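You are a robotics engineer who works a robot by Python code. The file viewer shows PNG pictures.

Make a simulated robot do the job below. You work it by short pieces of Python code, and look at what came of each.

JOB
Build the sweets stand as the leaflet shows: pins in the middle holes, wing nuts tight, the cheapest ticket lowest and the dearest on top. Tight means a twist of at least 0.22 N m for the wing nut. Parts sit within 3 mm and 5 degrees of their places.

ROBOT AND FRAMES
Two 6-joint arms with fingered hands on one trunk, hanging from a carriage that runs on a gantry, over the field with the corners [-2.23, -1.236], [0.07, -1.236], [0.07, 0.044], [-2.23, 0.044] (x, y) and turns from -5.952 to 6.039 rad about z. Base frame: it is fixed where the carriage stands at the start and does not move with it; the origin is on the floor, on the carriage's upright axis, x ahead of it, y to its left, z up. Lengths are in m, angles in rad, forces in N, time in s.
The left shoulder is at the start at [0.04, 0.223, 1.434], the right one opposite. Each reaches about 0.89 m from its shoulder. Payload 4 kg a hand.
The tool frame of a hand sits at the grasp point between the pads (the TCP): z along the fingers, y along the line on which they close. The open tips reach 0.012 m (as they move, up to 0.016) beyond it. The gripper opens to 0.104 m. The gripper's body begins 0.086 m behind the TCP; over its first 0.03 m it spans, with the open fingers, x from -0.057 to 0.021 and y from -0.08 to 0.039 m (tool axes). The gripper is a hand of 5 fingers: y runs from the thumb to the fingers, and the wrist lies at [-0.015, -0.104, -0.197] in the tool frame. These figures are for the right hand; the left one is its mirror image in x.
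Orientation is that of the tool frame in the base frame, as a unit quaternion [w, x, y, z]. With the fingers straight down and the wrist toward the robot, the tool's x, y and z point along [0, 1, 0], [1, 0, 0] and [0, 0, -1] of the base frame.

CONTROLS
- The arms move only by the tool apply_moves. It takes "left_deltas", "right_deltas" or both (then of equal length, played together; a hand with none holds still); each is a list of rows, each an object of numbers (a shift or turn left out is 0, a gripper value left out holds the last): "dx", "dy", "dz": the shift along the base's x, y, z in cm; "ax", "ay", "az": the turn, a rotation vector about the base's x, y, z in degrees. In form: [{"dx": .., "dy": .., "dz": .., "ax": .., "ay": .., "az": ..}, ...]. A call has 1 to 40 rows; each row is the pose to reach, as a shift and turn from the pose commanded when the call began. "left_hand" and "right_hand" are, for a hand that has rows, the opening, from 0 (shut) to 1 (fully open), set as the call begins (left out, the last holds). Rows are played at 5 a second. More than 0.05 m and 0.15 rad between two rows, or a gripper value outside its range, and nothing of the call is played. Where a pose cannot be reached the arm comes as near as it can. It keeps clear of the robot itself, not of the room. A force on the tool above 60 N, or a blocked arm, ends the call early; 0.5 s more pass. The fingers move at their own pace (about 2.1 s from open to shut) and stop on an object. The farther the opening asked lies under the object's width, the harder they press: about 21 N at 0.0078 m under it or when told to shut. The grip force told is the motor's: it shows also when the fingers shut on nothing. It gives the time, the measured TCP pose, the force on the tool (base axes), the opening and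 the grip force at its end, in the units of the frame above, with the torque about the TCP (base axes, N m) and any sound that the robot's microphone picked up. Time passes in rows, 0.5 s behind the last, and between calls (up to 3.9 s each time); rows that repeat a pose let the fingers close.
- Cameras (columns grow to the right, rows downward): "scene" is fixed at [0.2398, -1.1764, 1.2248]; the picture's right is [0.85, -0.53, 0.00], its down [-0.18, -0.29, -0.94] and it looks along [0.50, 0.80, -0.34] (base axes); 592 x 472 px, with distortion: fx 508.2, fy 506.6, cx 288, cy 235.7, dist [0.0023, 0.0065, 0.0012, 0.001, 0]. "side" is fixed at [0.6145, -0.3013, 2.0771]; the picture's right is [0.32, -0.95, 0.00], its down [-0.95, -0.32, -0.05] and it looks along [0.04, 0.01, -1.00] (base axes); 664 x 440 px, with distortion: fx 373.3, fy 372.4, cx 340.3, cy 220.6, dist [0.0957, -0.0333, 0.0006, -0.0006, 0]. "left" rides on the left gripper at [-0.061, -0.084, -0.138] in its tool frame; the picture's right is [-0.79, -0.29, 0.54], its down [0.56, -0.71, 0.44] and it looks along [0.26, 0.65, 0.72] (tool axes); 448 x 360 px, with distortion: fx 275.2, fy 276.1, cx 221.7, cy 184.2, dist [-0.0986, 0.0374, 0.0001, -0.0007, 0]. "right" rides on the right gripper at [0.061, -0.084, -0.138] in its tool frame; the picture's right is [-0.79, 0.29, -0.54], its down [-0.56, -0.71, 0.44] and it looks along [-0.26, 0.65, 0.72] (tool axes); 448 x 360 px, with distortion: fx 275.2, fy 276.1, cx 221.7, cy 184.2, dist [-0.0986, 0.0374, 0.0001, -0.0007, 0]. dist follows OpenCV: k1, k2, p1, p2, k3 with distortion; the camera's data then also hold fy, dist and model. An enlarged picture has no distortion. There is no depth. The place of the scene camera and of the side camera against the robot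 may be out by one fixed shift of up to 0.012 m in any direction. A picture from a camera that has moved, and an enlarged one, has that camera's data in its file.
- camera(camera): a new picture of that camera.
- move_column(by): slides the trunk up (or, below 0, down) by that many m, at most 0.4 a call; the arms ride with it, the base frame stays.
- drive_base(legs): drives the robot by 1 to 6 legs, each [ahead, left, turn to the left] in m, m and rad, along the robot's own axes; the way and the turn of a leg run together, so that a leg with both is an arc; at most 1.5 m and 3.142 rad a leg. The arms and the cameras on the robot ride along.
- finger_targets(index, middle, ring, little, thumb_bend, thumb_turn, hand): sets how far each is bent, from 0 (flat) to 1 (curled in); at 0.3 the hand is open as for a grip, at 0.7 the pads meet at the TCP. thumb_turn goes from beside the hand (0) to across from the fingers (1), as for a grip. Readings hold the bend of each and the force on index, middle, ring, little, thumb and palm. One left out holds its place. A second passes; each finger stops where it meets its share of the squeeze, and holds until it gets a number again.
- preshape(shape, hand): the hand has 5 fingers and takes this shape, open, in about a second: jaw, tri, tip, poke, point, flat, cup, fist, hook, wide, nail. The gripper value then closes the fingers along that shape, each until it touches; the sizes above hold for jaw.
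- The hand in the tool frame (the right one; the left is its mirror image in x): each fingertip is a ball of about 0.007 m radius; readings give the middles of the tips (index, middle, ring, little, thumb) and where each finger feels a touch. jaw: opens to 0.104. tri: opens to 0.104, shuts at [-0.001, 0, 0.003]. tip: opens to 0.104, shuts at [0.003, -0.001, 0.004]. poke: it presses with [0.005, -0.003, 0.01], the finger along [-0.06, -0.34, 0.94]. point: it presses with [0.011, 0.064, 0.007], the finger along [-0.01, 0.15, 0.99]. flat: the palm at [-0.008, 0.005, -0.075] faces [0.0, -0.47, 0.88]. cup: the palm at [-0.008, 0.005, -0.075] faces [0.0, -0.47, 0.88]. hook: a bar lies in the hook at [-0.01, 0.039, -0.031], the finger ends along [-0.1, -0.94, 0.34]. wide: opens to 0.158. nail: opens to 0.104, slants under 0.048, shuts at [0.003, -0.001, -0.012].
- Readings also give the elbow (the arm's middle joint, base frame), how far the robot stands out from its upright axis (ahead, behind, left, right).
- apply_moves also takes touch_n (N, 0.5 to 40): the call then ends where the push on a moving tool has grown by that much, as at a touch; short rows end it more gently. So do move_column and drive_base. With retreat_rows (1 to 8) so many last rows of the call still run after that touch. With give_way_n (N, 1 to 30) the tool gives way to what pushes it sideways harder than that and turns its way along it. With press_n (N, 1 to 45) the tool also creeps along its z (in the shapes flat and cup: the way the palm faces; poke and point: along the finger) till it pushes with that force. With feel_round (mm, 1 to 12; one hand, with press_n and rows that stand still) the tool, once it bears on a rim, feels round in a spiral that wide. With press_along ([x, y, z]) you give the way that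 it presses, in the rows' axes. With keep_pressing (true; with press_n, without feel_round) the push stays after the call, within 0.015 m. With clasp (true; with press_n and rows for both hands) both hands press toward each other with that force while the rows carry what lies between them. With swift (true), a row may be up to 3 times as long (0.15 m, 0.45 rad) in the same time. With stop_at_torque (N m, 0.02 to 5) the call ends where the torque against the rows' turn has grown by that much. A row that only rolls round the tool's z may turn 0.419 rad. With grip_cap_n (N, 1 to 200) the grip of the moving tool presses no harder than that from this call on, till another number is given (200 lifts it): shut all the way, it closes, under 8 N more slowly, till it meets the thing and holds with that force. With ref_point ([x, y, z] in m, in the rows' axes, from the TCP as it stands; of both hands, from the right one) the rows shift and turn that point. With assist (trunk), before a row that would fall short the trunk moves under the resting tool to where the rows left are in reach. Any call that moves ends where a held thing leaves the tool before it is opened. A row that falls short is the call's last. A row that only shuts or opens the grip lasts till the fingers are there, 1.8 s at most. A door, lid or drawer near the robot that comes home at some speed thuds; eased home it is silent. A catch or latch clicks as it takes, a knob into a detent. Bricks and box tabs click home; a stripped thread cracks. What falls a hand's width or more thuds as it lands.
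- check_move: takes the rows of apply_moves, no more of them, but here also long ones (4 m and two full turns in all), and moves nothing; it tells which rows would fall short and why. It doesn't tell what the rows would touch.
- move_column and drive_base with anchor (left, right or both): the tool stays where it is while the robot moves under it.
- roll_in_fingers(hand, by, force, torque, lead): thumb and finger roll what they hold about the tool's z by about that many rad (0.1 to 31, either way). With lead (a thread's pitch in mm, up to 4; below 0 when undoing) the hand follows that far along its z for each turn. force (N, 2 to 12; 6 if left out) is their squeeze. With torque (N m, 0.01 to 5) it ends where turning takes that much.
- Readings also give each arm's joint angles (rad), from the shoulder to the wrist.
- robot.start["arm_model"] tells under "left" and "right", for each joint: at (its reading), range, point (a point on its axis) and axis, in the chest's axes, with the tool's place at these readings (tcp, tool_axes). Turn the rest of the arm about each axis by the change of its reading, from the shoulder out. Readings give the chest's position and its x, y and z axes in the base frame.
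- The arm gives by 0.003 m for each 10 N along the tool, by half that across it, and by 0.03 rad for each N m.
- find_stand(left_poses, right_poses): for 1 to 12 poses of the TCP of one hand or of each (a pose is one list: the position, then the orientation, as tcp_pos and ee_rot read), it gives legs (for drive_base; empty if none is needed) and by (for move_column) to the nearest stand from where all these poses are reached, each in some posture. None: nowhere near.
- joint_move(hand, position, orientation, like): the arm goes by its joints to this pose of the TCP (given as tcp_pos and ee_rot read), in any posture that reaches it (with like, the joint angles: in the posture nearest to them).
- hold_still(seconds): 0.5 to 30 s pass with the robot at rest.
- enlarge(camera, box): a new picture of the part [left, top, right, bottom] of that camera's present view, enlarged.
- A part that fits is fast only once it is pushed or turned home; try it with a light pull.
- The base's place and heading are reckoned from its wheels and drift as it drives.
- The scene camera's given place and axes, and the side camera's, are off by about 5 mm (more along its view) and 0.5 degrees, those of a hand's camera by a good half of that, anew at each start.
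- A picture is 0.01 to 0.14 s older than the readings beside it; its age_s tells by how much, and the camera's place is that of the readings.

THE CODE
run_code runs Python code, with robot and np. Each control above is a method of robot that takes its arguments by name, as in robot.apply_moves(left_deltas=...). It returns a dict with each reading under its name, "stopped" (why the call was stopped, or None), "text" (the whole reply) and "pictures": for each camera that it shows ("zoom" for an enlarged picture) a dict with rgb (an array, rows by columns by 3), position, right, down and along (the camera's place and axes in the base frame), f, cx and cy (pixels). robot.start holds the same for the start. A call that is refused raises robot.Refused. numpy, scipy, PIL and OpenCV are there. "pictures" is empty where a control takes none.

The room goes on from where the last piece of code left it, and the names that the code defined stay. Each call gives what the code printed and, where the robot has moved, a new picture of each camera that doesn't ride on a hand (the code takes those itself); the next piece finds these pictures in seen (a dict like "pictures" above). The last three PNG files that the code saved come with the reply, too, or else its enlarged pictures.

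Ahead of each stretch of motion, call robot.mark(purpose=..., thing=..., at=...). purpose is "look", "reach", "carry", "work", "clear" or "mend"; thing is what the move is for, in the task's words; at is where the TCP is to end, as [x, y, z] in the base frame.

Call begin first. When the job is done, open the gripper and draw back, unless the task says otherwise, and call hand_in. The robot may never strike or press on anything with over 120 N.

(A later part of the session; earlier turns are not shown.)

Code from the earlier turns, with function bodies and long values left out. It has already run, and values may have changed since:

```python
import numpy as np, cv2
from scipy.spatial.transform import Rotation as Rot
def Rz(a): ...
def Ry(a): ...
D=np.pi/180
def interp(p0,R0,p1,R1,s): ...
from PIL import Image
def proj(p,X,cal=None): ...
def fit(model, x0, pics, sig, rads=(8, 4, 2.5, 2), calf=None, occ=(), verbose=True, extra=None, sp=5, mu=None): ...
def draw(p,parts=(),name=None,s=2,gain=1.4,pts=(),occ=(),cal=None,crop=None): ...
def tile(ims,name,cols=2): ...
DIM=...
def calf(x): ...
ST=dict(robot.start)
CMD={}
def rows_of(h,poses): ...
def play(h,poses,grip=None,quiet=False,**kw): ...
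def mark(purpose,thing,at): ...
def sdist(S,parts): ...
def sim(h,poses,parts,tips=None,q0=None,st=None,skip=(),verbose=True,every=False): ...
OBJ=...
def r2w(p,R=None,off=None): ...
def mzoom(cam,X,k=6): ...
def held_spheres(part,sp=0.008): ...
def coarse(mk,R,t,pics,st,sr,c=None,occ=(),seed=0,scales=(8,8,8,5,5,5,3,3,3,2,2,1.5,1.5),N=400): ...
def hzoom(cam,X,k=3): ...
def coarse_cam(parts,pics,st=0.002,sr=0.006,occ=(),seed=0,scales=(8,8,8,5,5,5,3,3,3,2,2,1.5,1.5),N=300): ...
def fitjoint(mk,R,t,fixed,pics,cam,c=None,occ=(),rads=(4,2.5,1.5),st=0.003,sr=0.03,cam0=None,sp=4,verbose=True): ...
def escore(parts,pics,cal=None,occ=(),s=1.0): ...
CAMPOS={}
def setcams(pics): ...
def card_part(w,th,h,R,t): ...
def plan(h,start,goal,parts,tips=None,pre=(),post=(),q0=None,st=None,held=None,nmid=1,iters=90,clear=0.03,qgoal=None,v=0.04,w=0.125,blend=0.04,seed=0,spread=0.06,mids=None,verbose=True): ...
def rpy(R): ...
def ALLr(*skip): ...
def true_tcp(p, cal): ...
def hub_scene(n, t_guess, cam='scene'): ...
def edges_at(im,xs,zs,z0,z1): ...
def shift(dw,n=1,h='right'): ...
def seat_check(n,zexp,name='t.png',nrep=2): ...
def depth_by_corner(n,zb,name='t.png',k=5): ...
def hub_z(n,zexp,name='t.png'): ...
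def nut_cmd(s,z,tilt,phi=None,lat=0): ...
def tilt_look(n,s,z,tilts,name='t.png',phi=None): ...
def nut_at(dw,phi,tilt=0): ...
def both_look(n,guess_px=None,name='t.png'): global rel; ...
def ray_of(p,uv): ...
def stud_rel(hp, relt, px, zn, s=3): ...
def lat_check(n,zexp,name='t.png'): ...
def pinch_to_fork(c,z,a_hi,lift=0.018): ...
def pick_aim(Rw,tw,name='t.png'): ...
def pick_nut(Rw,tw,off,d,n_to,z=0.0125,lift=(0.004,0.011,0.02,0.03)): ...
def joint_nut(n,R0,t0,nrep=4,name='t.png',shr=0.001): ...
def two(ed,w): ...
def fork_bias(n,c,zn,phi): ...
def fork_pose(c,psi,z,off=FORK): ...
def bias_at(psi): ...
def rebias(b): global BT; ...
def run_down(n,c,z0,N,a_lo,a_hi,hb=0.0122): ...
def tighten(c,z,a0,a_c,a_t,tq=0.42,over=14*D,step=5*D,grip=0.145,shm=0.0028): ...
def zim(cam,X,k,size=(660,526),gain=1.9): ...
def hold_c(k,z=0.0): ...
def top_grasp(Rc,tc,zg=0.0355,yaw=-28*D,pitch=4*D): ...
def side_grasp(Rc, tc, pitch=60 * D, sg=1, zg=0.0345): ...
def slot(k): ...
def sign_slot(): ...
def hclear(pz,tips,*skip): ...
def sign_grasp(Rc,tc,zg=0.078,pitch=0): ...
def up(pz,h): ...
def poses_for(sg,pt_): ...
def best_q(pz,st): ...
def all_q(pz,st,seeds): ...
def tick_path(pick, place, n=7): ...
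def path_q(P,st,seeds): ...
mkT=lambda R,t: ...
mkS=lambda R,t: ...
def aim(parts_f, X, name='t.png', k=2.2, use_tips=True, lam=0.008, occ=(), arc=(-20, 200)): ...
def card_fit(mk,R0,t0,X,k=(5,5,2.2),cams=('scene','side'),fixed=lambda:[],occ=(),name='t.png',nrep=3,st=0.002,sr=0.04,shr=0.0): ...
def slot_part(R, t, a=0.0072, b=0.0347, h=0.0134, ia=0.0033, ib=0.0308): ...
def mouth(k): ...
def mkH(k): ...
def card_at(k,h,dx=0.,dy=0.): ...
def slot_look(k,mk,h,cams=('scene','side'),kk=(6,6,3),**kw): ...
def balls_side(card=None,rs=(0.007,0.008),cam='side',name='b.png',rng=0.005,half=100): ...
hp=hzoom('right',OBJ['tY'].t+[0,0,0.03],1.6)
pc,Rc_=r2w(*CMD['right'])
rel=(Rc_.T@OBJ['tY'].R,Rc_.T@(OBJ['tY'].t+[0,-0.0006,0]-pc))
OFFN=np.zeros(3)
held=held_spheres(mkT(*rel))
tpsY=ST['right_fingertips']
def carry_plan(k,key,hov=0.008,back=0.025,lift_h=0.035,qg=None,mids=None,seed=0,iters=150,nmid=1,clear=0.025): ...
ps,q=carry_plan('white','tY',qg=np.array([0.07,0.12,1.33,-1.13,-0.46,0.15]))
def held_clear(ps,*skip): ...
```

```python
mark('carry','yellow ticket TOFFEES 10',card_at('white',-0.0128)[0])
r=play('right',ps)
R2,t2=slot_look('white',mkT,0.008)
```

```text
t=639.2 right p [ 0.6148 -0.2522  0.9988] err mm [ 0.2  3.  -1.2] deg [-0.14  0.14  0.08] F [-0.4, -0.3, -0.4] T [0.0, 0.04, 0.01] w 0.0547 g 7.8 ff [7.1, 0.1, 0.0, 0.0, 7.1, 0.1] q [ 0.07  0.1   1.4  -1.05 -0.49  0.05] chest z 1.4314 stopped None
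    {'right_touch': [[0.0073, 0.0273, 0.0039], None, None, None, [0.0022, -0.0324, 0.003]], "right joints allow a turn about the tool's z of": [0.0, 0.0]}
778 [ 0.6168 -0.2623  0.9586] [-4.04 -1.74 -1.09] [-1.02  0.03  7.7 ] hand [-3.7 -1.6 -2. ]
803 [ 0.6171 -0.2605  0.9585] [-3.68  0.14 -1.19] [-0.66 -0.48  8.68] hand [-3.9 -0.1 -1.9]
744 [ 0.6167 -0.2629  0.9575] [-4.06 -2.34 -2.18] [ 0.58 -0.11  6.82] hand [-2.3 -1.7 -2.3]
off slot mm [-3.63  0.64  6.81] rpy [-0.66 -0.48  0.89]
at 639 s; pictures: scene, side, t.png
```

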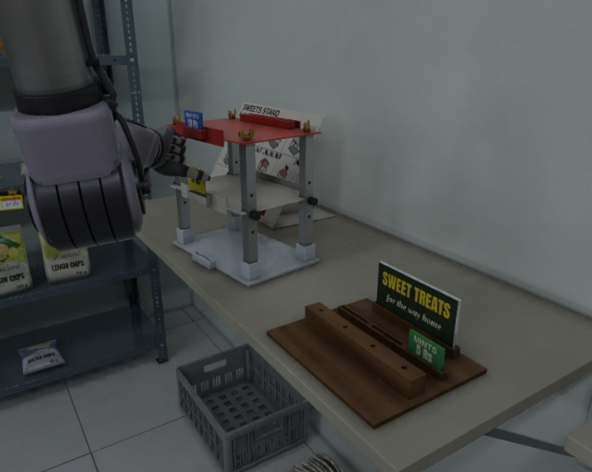

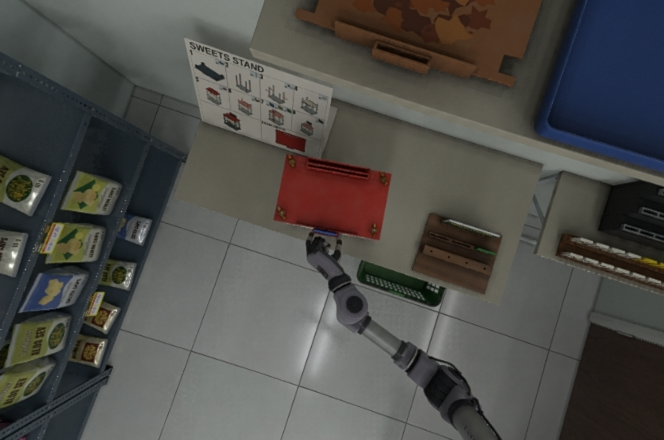

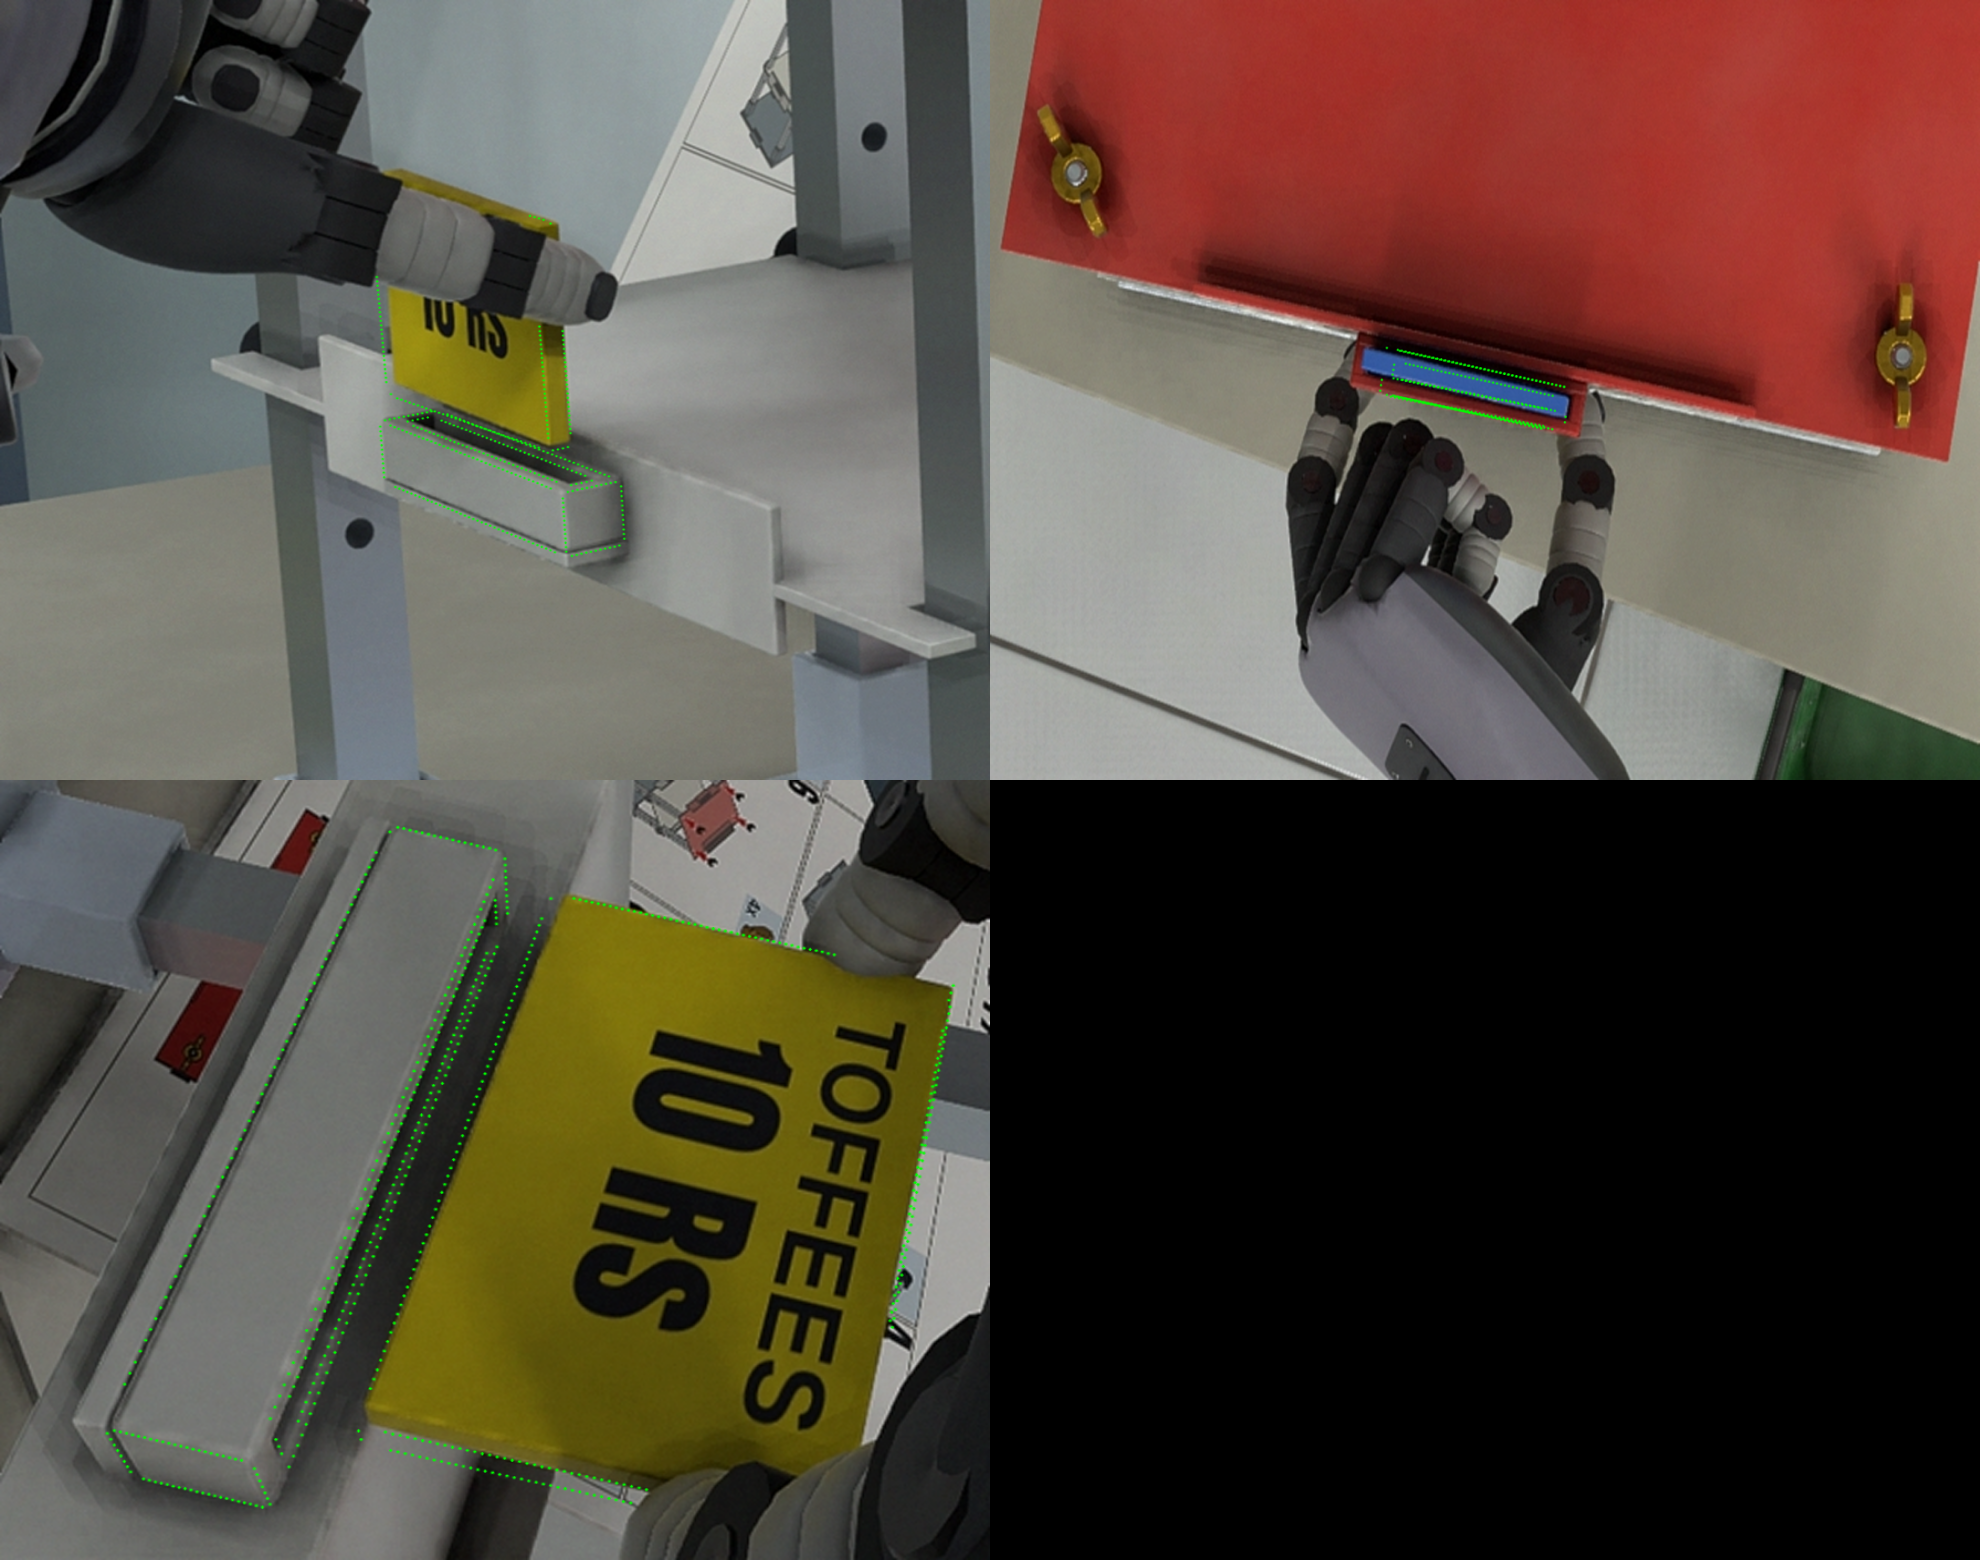

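```python
def card_fit2(mk,R0,t0,X,k=(6,2.6),fixed=lambda:[],name='t.png',nrep=4,shr=0.003):
    ps_=mzoom('scene',X,k[0]); hp=hzoom('right',X,k[1]); hp['sph'][:,3]-=shr; CAMPOS.clear(); setcams([ps_,hp]); F=fixed(); res=[]
    c=t0+R0@np.array([0,0,0.03]); pc,Rc_=r2w(*CMD['right'])
    for s in range(nrep):
        c1=coarse_cam(F+[mk(R0,t0)][:s%2],[hp],st=0.003,sr=0.001,occ=(),seed=s,N=250)
        dt=true_tcp(hp,c1)[0]-pc
        R1,t1=coarse(mk,R0,t0+dt*(s<2),[ps_],0.0012,np.ones(3)*0.015,c=c,occ=F,seed=s,scales=(5,5,3,3,2,2,1.5),N=300)
        R2,t2,cj=fitjoint(mk,R1,t1,F,[ps_,hp],'right',c=c,occ=(),rads=(9,7,5,3,2,1.5),cam0=c1,verbose=False,sp=3,st=0.003,sr=0.05)
        sc=escore([mk(R2,t2)]+F,[ps_,hp],cj,()); res.append((sc,R2,t2,cj)); print(round(sc),t2.round(4),((t2-t0)*1000).round(2),rpy(R2),'hand',((true_tcp(hp,cj)[0]-pc)*1000).round(1))
    sc,R2,t2,cj=max(res,key=lambda a:a[0]); P=[mk(R2,t2)]+F
    ims=[cv2.resize(draw(p,P,None,s=2,gain=1.8,cal=cj),(990,780),interpolation=cv2.INTER_AREA) for p in (ps_,hp)]
    tile(ims,name,cols=2); return R2,t2
def slot_look2(k,mk=mkT,kk=(6,2.6),zc=0.018,**kw):
    pc,Rc_=r2w(*CMD['right']); R0=Rc_@rel[0]; t0=pc+Rc_@rel[1]+OFFN; Rs,m=mouth(k)
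    R2,t2=card_fit2(mk,R0,t0,m+[0,0,zc],k=kk,fixed=lambda:[mkH(k)],**kw)
    print('off slot mm',((t2-m)@Rs*1000).round(2),'rpy',rpy(Rs.T@R2)); return R2,t2
R2,t2=slot_look2('white')
```

```text
Traceback (most recent call last):
  File "code279", line 17, in <module>
    R2,t2=slot_look2('white')
          ~~~~~~~~~~^^^^^^^^^
  File "code279", line 15, in slot_look2
    R2,t2=card_fit2(mk,R0,t0,m+[0,0,zc],k=kk,fixed=lambda:[mkH(k)],**kw)
          ~~~~~~~~~^^^^^^^^^^^^^^^^^^^^^^^^^^^^^^^^^^^^^^^^^^^^^^^^^^^^^
  File "code279", line 6, in card_fit2
    dt=true_tcp(hp,c1)[0]-pc
       ~~~~~~~~^^^^^^^
  File "code154", line 4, in true_tcp
    o0,R0=camof(p); o1,R1=camof(p,cal); t,R=r2w(*tcp_of(p)); Q=R1@R0.T
                          ~~~~~^^^^^^^
IndexError: only integers, slices (`:`), ellipsis (`...`), numpy.newaxis (`None`) and integer or boolean arrays are valid indices
at 639 s; pictures: 1299_zoom.png, 1301_zoom.png
```

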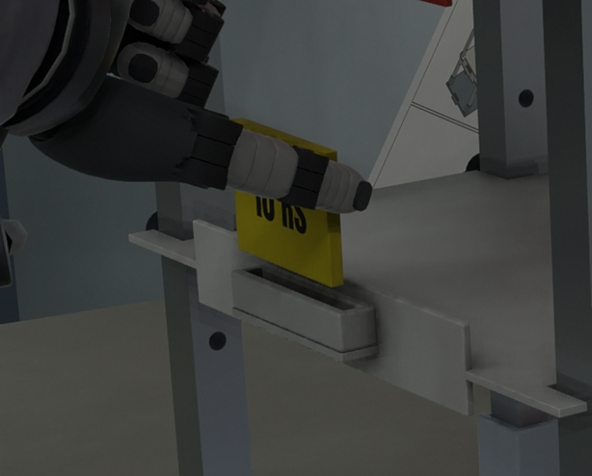

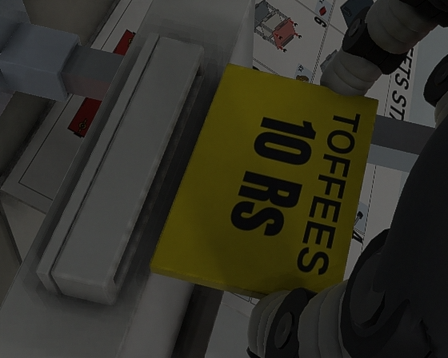

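```python
def card_fit2(mk,R0,t0,X,k=(6,2.6),fixed=lambda:[],name='t.png',nrep=4,shr=0.003):
    ps_=mzoom('scene',X,k[0]); hp=hzoom('right',X,k[1]); hp['sph'][:,3]-=shr; CAMPOS.clear(); setcams([ps_,hp]); F=fixed(); res=[]
    c=t0+R0@np.array([0,0,0.03]); pc,Rc_=r2w(*CMD['right'])
    for s in range(nrep):
        c1=coarse_cam(F,[hp],st=0.003,sr=0.001,occ=(),seed=s,N=250)
        dt=true_tcp(hp,calf({'right'+str(i):c1[i] for i in range(6)}))[0]-pc
        R1,t1=coarse(mk,R0,t0+dt*(s%2),[ps_],0.0012,np.ones(3)*0.015,c=c,occ=F,seed=s,scales=(5,5,3,3,2,2,1.5),N=300)
        R2,t2,cj=fitjoint(mk,R1,t1,F,[ps_,hp],'right',c=c,occ=(),rads=(9,7,5,3,2,1.5),cam0=c1,verbose=False,sp=3,st=0.003,sr=0.05)
        sc=escore([mk(R2,t2)]+F,[ps_,hp],cj,()); res.append((sc,R2,t2,cj)); print(round(sc),t2.round(4),((t2-t0)*1000).round(2),rpy(R2),'hand',((true_tcp(hp,cj)[0]-pc)*1000).round(1))
    sc,R2,t2,cj=max(res,key=lambda a:a[0]); P=[mk(R2,t2)]+F
    ims=[cv2.resize(draw(p,P,None,s=2,gain=1.8,cal=cj),(990,780),interpolation=cv2.INTER_AREA) for p in (ps_,hp)]
    tile(ims,name,cols=2); return R2,t2
R2,t2=slot_look2('white')
```

```text
630 [ 0.6208 -0.257   0.9584] [-0.    3.62 -1.32] [ 0.62 -2.52  8.2 ] hand [-3.8 -0.1 -1.9]
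630 [ 0.6208 -0.257   0.9584] [ 0.02  3.62 -1.33] [ 0.62 -2.55  8.23] hand [-3.8 -0.1 -1.9]
630 [ 0.6208 -0.257   0.9584] [ 0.01  3.63 -1.33] [ 0.62 -2.53  8.2 ] hand [-3.8 -0.1 -1.9]
630 [ 0.6208 -0.257   0.9584] [ 0.01  3.62 -1.33] [ 0.62 -2.54  8.21] hand [-3.8 -0.1 -1.9]
off slot mm [0.49 3.59 6.68] rpy [ 0.62 -2.52  0.42]
at 639 s; pictures: t.png
```

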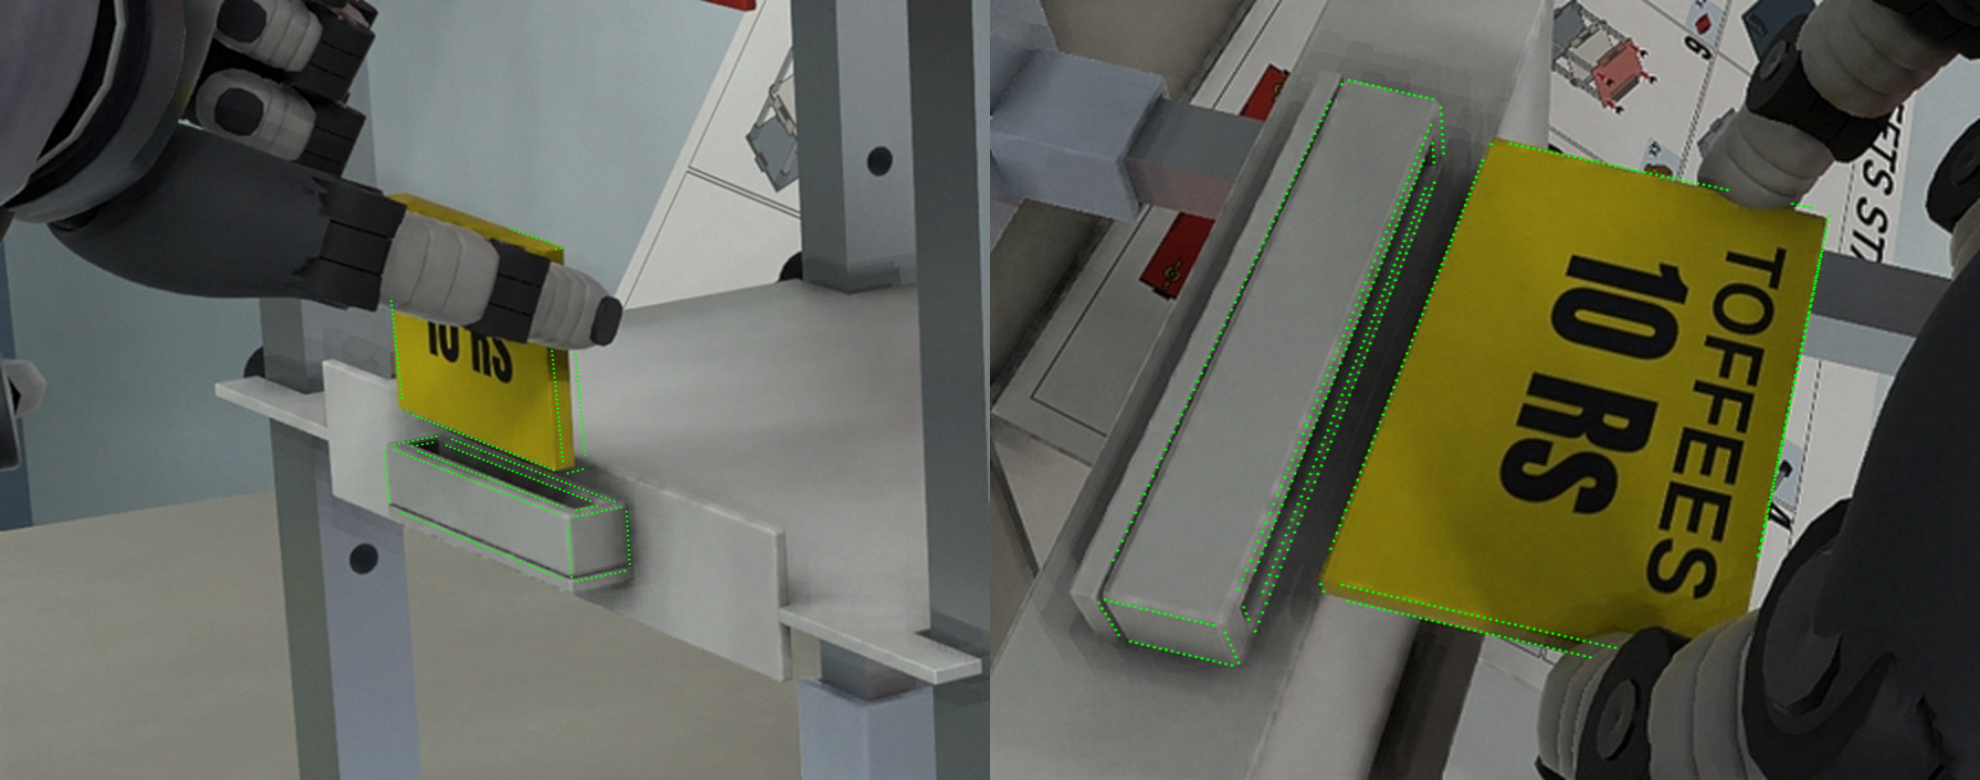

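```python
def card_fit3(R0,t0,k,X,dims=None,kk=(6,2.6),name='t.png',shr=0.003,nrep=5,pics=None,sd=0.0006):
    global LASTP
    if pics is None:
        ps_=mzoom('scene',X,kk[0]); hp=hzoom('right',X,kk[1]); hp['sph'][:,3]-=shr
    else: ps_,hp=pics
    LASTP=(ps_,hp); CAMPOS.clear(); setcams([ps_,hp]); F=[mkH(k)]; res=[]; pc,Rc_=r2w(*CMD['right'])
    dims=dims or (DIM['tw'],DIM['tt'],DIM['th'])
    def pf(x):
        R=R0@Rot.from_rotvec([x['a'],x['b'],x['c']]).as_matrix(); t=t0+R0@np.array([x['x'],x['y'],x['z']])
        return [card_part(dims[0]+x['w'],dims[1]+x['t'],dims[2]+x['h'],R,t)]+F
    rs=np.random.RandomState(0)
    for s in range(nrep):
        c1=coarse_cam(F,[hp],st=0.003,sr=0.001,occ=(),seed=s,N=200)
        x={'right'+str(i):c1[i] for i in range(6)}; sig={'right'+str(i):(0.004 if i<3 else 0.004) for i in range(6)}
        for n in 'xyz': x[n]=rs.randn()*0.001*(s>0); sig[n]=0.004
        for n in 'abc': x[n]=rs.randn()*0.015*(s>0); sig[n]=0.05
        for n in 'wth': x[n]=0.; sig[n]=sd
        x=fit(pf,x,[ps_,hp],sig,rads=(9,7,5,4,3,2,1.5),calf=calf,occ=(),sp=3,verbose=False); cj=calf(x); P=pf(x)
        sc=escore(P,[ps_,hp],cj,()); res.append((sc,P,cj)); Rs,m=mouth(k)
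        print(round(sc),'off',((P[0].t-m)@Rs*1000).round(2),rpy(Rs.T@P[0].R),'dims',(np.array([x['w'],x['t'],x['h']])*1000).round(2),'hand',((true_tcp(hp,cj)[0]-pc)*1000).round(1))
    sc,P,cj=max(res,key=lambda a:a[0])
    ims=[cv2.resize(draw(p,P,None,s=2,gain=1.8,cal=cj),(990,780),interpolation=cv2.INTER_AREA) for p in (ps_,hp)]
    tile(ims,name,cols=2); return P[0].R,P[0].t
Rs,m=mouth('white')
R3,t3=card_fit3(Rs@Ry(-1.5*D),m+Rs@np.array([-0.001,0.003,0.0067]),'white',m+[0,0,0.018])
```

```text
780 off [-0.61  3.48  6.14] [0.69 0.36 1.25] dims [ 0.73 -2.47  0.06] hand [-2.5  0.4 -2.3]
781 off [-0.63  3.57  6.18] [0.72 0.26 1.4 ] dims [ 0.76 -2.48  0.14] hand [-2.9  0.2 -2.2]
781 off [-0.6   3.6   6.18] [0.69 0.36 1.31] dims [ 0.79 -2.47  0.16] hand [-2.9  0.2 -2.2]
513 off [-0.49  4.86  2.33] [ 0.32 -0.13  0.16] dims [-0.35 -0.38 -0.28] hand [-3.5  3.5 -2.1]
781 off [-0.63  3.58  6.19] [0.72 0.31 1.39] dims [ 0.78 -2.47  0.16] hand [-3.   0.2 -2.1]
at 639 s; pictures: t.png
```

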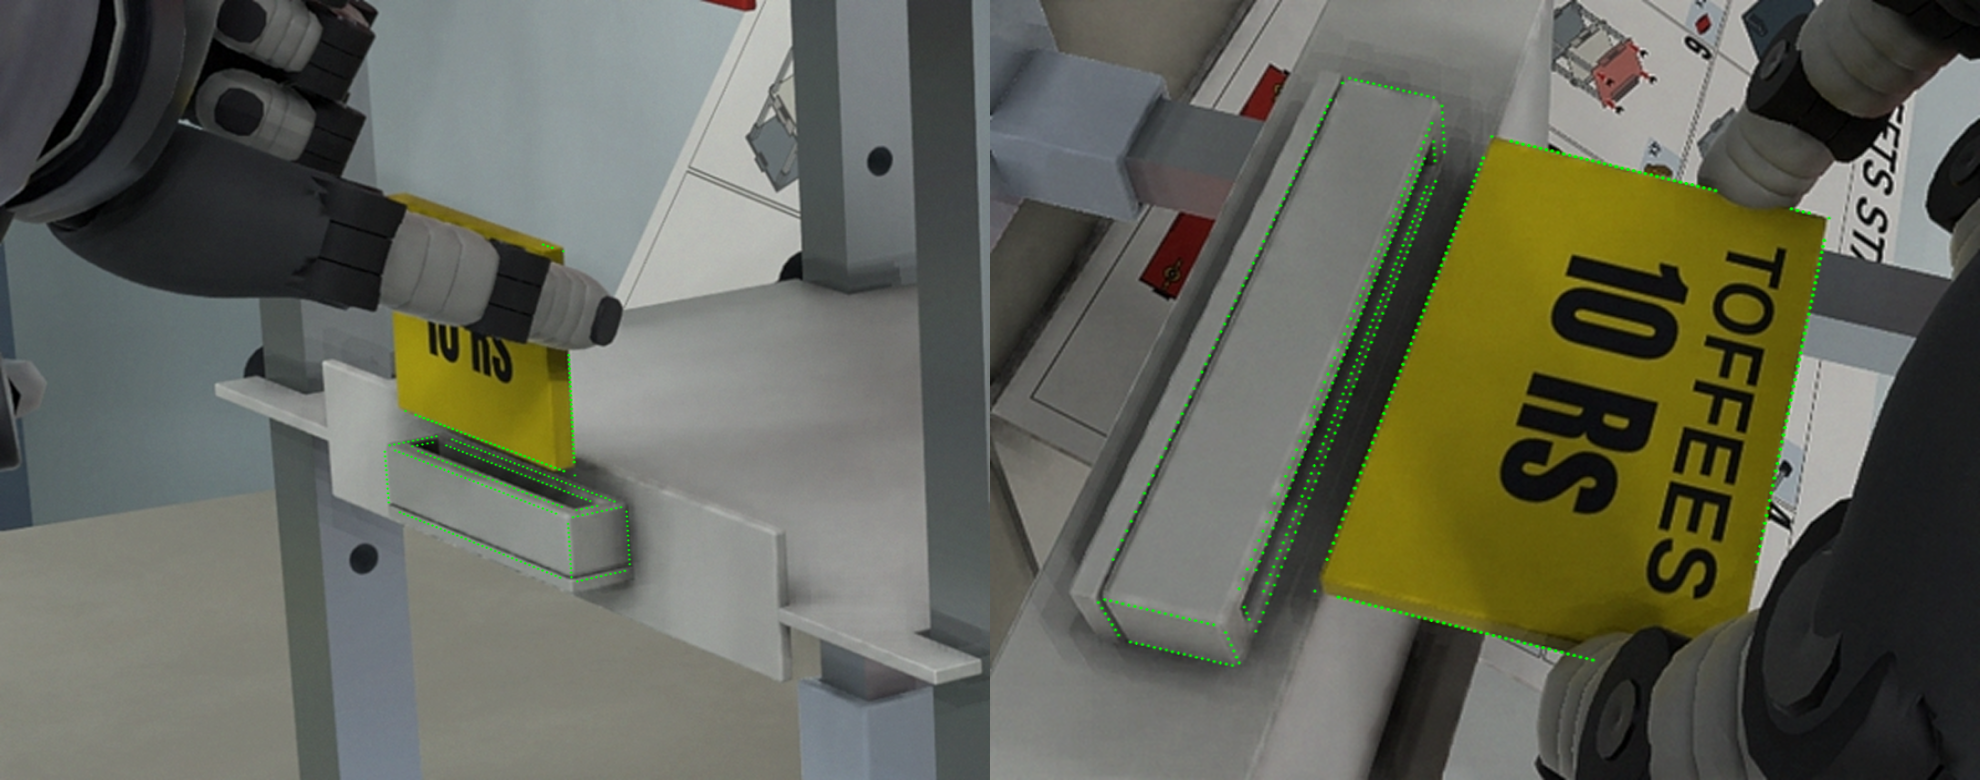

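```python
def gridcrop(p,box,s,gain=2.2,step=10):
    x0,y0,x1,y1=box; im=cv2.resize(np.clip(p['rgb'][y0:y1,x0:x1]*gain,0,255).astype(np.uint8),None,fx=s,fy=s,interpolation=cv2.INTER_CUBIC)
    return im
ps_,hp=LASTP; print(ps_['rgb'].shape,hp['rgb'].shape)
Image.fromarray(gridcrop(ps_,(210,100,400,370),6)).save('a.png')
Image.fromarray(gridcrop(hp,(20,20,400,330),4)).save('b.png')
```

```text
(476, 592, 3) (358, 448, 3)
at 639 s; pictures: a.png, b.png
```

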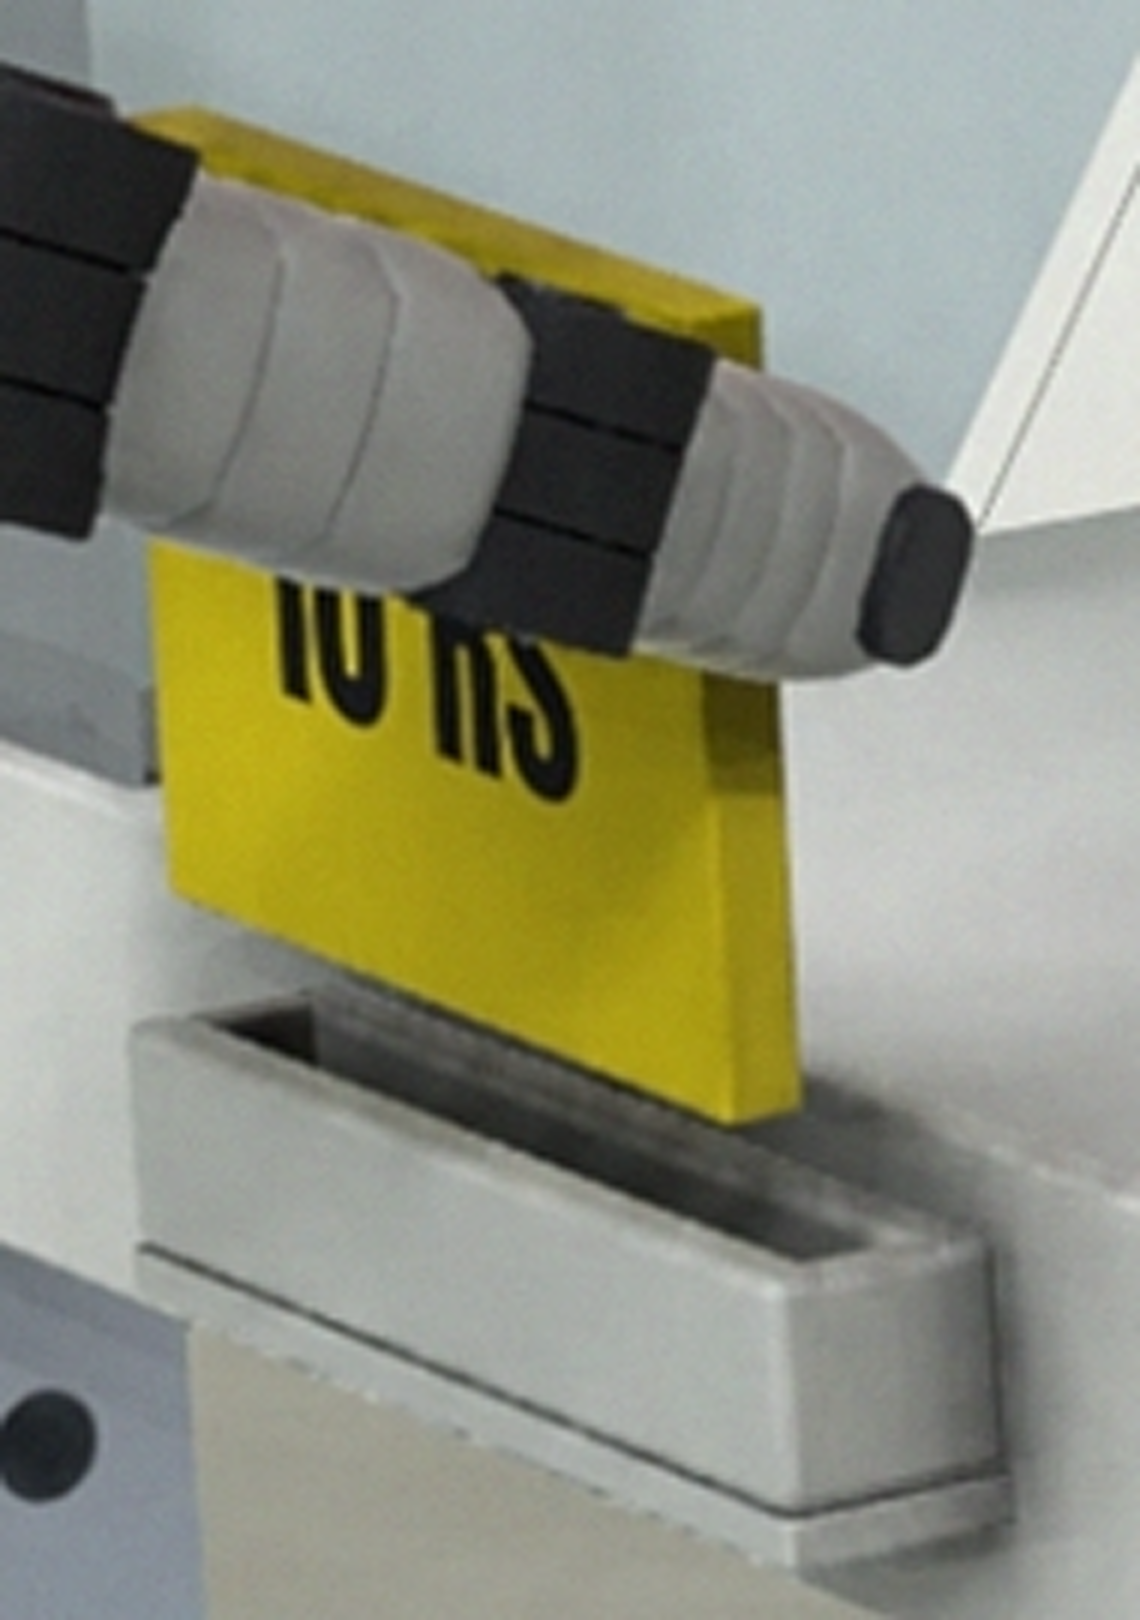

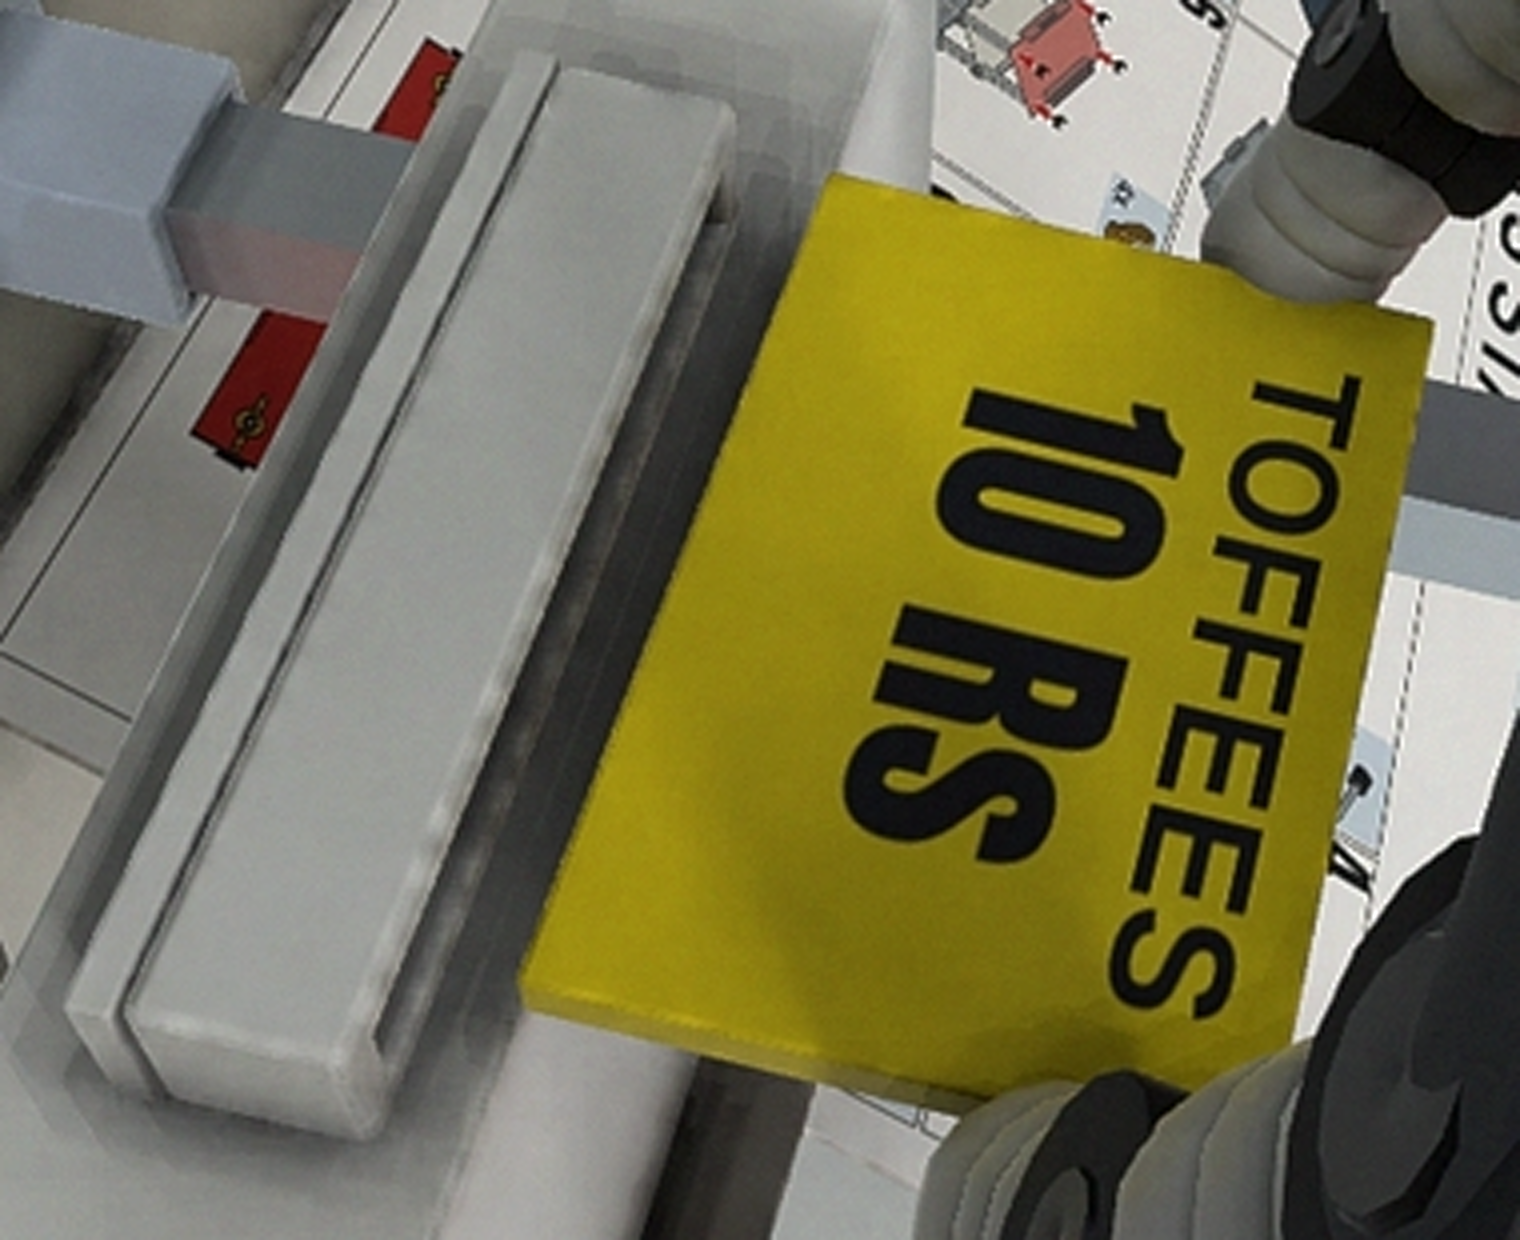

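```python
from scipy.optimize import least_squares
def bundle(k,obs,pics,dims=None,hd=(0.0065,0.0346,0.013,0.0032,0.0309)):
    Rs,m=mouth(k); dims=np.array(dims or (DIM['tw'],DIM['tt'],DIM['th'])); hd=np.array(hd)
    sig=np.r_[[0.01]*3,[0.06]*3,[0.0003]*3,[0.0003]*5,[0.001]*3,0.004,[0.005]*3,[0.004]*3]
    def pt(x,n):
        kind,f,v,s=n[0],n[1],n[2],n[3]; sx=-1 if f=='F' else 1; sy=1 if s=='L' else -1; Rh=Rs@Rz(x[17]); mh=m+x[14:17]
        if kind=='t':
            w,t,h=dims+x[6:9]; return mh+Rh@(x[:3]+Rot.from_rotvec(x[3:6]).apply([sx*t,sy*w,h*(v=='T')]))
        a,b,h,ia,ib=hd+x[9:14]
        return mh+Rh@np.array([sx*a,sy*b,-h*(v=='B')] if kind=='h' else [sx*ia,sy*ib,0])
    def res(x):
        cal=calf({'right'+str(i):x[18+i] for i in range(6)}); r=[]
        for (p,org,s),ob,sp in zip(pics,obs,(0.5,0.8)):
            for n,uv in ob.items(): r+=list((proj(p,pt(x,n),cal)-((np.array(uv)+0.5)/s-0.5+org))/sp)
        return np.r_[r,x/sig]
    x0=np.zeros(len(sig)); x0[2]=0.005; s=least_squares(res,x0,x_scale=sig,loss='soft_l1'); x=s.x
    C=np.linalg.inv(s.jac.T@s.jac); print('off mm',(x[:3]*1000).round(2),'+-',(np.sqrt(np.diag(C))[:3]*1000).round(2),'rot deg',np.degrees(x[3:6]).round(2),'+-',np.degrees(np.sqrt(np.diag(C))[3:6]).round(2))
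    print('dims',((dims+x[6:9])*1000).round(2),'holder',((hd+x[9:14])*1000).round(2),'shift',(x[14:17]*1000).round(2),np.degrees(x[17]).round(2),'cam',(x[18:]*1000).round(1))
    print('res',s.fun[:-len(sig)].round(1))
    return Rs@Rot.from_rotvec(x[3:6]).as_matrix(), m+Rs@x[:3]
CAMPOS.clear(); setcams([ps_,hp])
obs=[dict(tFBL=(171,888),tFBR=(729,1125),tBBR=(803,1108),tBTR=(760,304),tFTR=(684,326),tBTL=(194,104),hFTL=(128,1028),hFTR=(785,1285),hBTR=(987,1238),iFTL=(205,1020),iBTL=(311,1003),iFTR=(797,1262),iBTR=(880,1243),hFBL=(138,1245),hFBR=(797,1518),hBBR=(1002,1473)),
     dict(tFBL=(833,174),tFTL=(1434,322),tFBR=(520,980),tBBR=(523,1010),hFBL=(560,64),hFBR=(120,1015),hBBR=(162,1100),hFTL=(728,101),hFTR=(345,1062),hBTR=(380,1143),iBTL=(727,222))]
R3,t3=bundle('white',obs,[(ps_,(210,100),6),(hp,(20,20),4)])
```

```text
off mm [-2.15  2.34  7.34] +- [0.23 0.27 0.14] rot deg [ 0.78  0.06 -0.52] +- [0.17 0.24 0.3 ]
dims [29.8   2.3  43.65] holder [ 6.38 34.72 12.86  3.2  31.05] shift [0.31 0.24 0.54] -0.08 cam [-1.9 -0.7 -5.7  0.4  0.8  0.7]
res [ 0.1  0.2 -0.2 -0.   0.2  0.6  0.1  1.4 -0.  -1.6  0.1 -0.1 -1.6 -2.2 -1.1  0.1  0.3  1.2  0.6  1.6 -1.1  0.6  0.  -0.7  6.7 -1.6  0.6 -0.3 -0.2
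  0.  -0.1 -0.1 -0.2  0.3  0.8 -0.6 -0.4  0.2  0.9 -0.1 -0.6 -0.2 -0.6  0.1  0.7 -2.8  2.3  0.8  0.1  2.  -0.8 -0.6 -0.8  0.3]
at 639 s; pictures: none, as the robot has not moved
```

```python
pc,Rc_=r2w(*CMD['right']); rel=(Rc_.T@R3,Rc_.T@(t3-pc))
g=card_at('white',0.0016)
mark('carry','yellow ticket TOFFEES 10',card_at('white',-0.0128)[0])
r=play('right',[interp(*CMD['right'],*card_at('white',0.003),0.8),g],touch_n=3)
def slot_pics(k,zc=0.018,kk=(6,2.6)):
    X=mouth(k)[1]+[0,0,zc]; ps_=mzoom('scene',X,kk[0]); hp=hzoom('right',X,kk[1])
    Image.fromarray(gridcrop(ps_,(210,100,400,370),6)).save('a.png'); Image.fromarray(gridcrop(hp,(20,20,400,330),4)).save('b.png'); CAMPOS.clear(); setcams([ps_,hp]); return ps_,hp
ps_,hp=slot_pics('white')
```

```text
t=639.9 right p [ 0.6165 -0.2557  0.9926] err mm [-0.4  1.  -1.7] deg [-0.01  0.24  0.37] F [-0.3, -0.5, -0.1] T [-0.01, 0.02, 0.0] w 0.0543 g 7.6 ff [7.0, 0.1, 0.0, 0.1, 7.0, 0.0] q [ 0.06  0.11  1.39 -1.04 -0.48  0.05] chest z 1.4314 stopped None
    {'right_touch': [[0.0079, 0.0275, 0.0045], None, None, None, [0.0003, -0.033, 0.003]], "right joints allow a turn about the tool's z of": [0.0, 0.0]}
at 640 s; pictures: scene, side, a.png, b.png
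```

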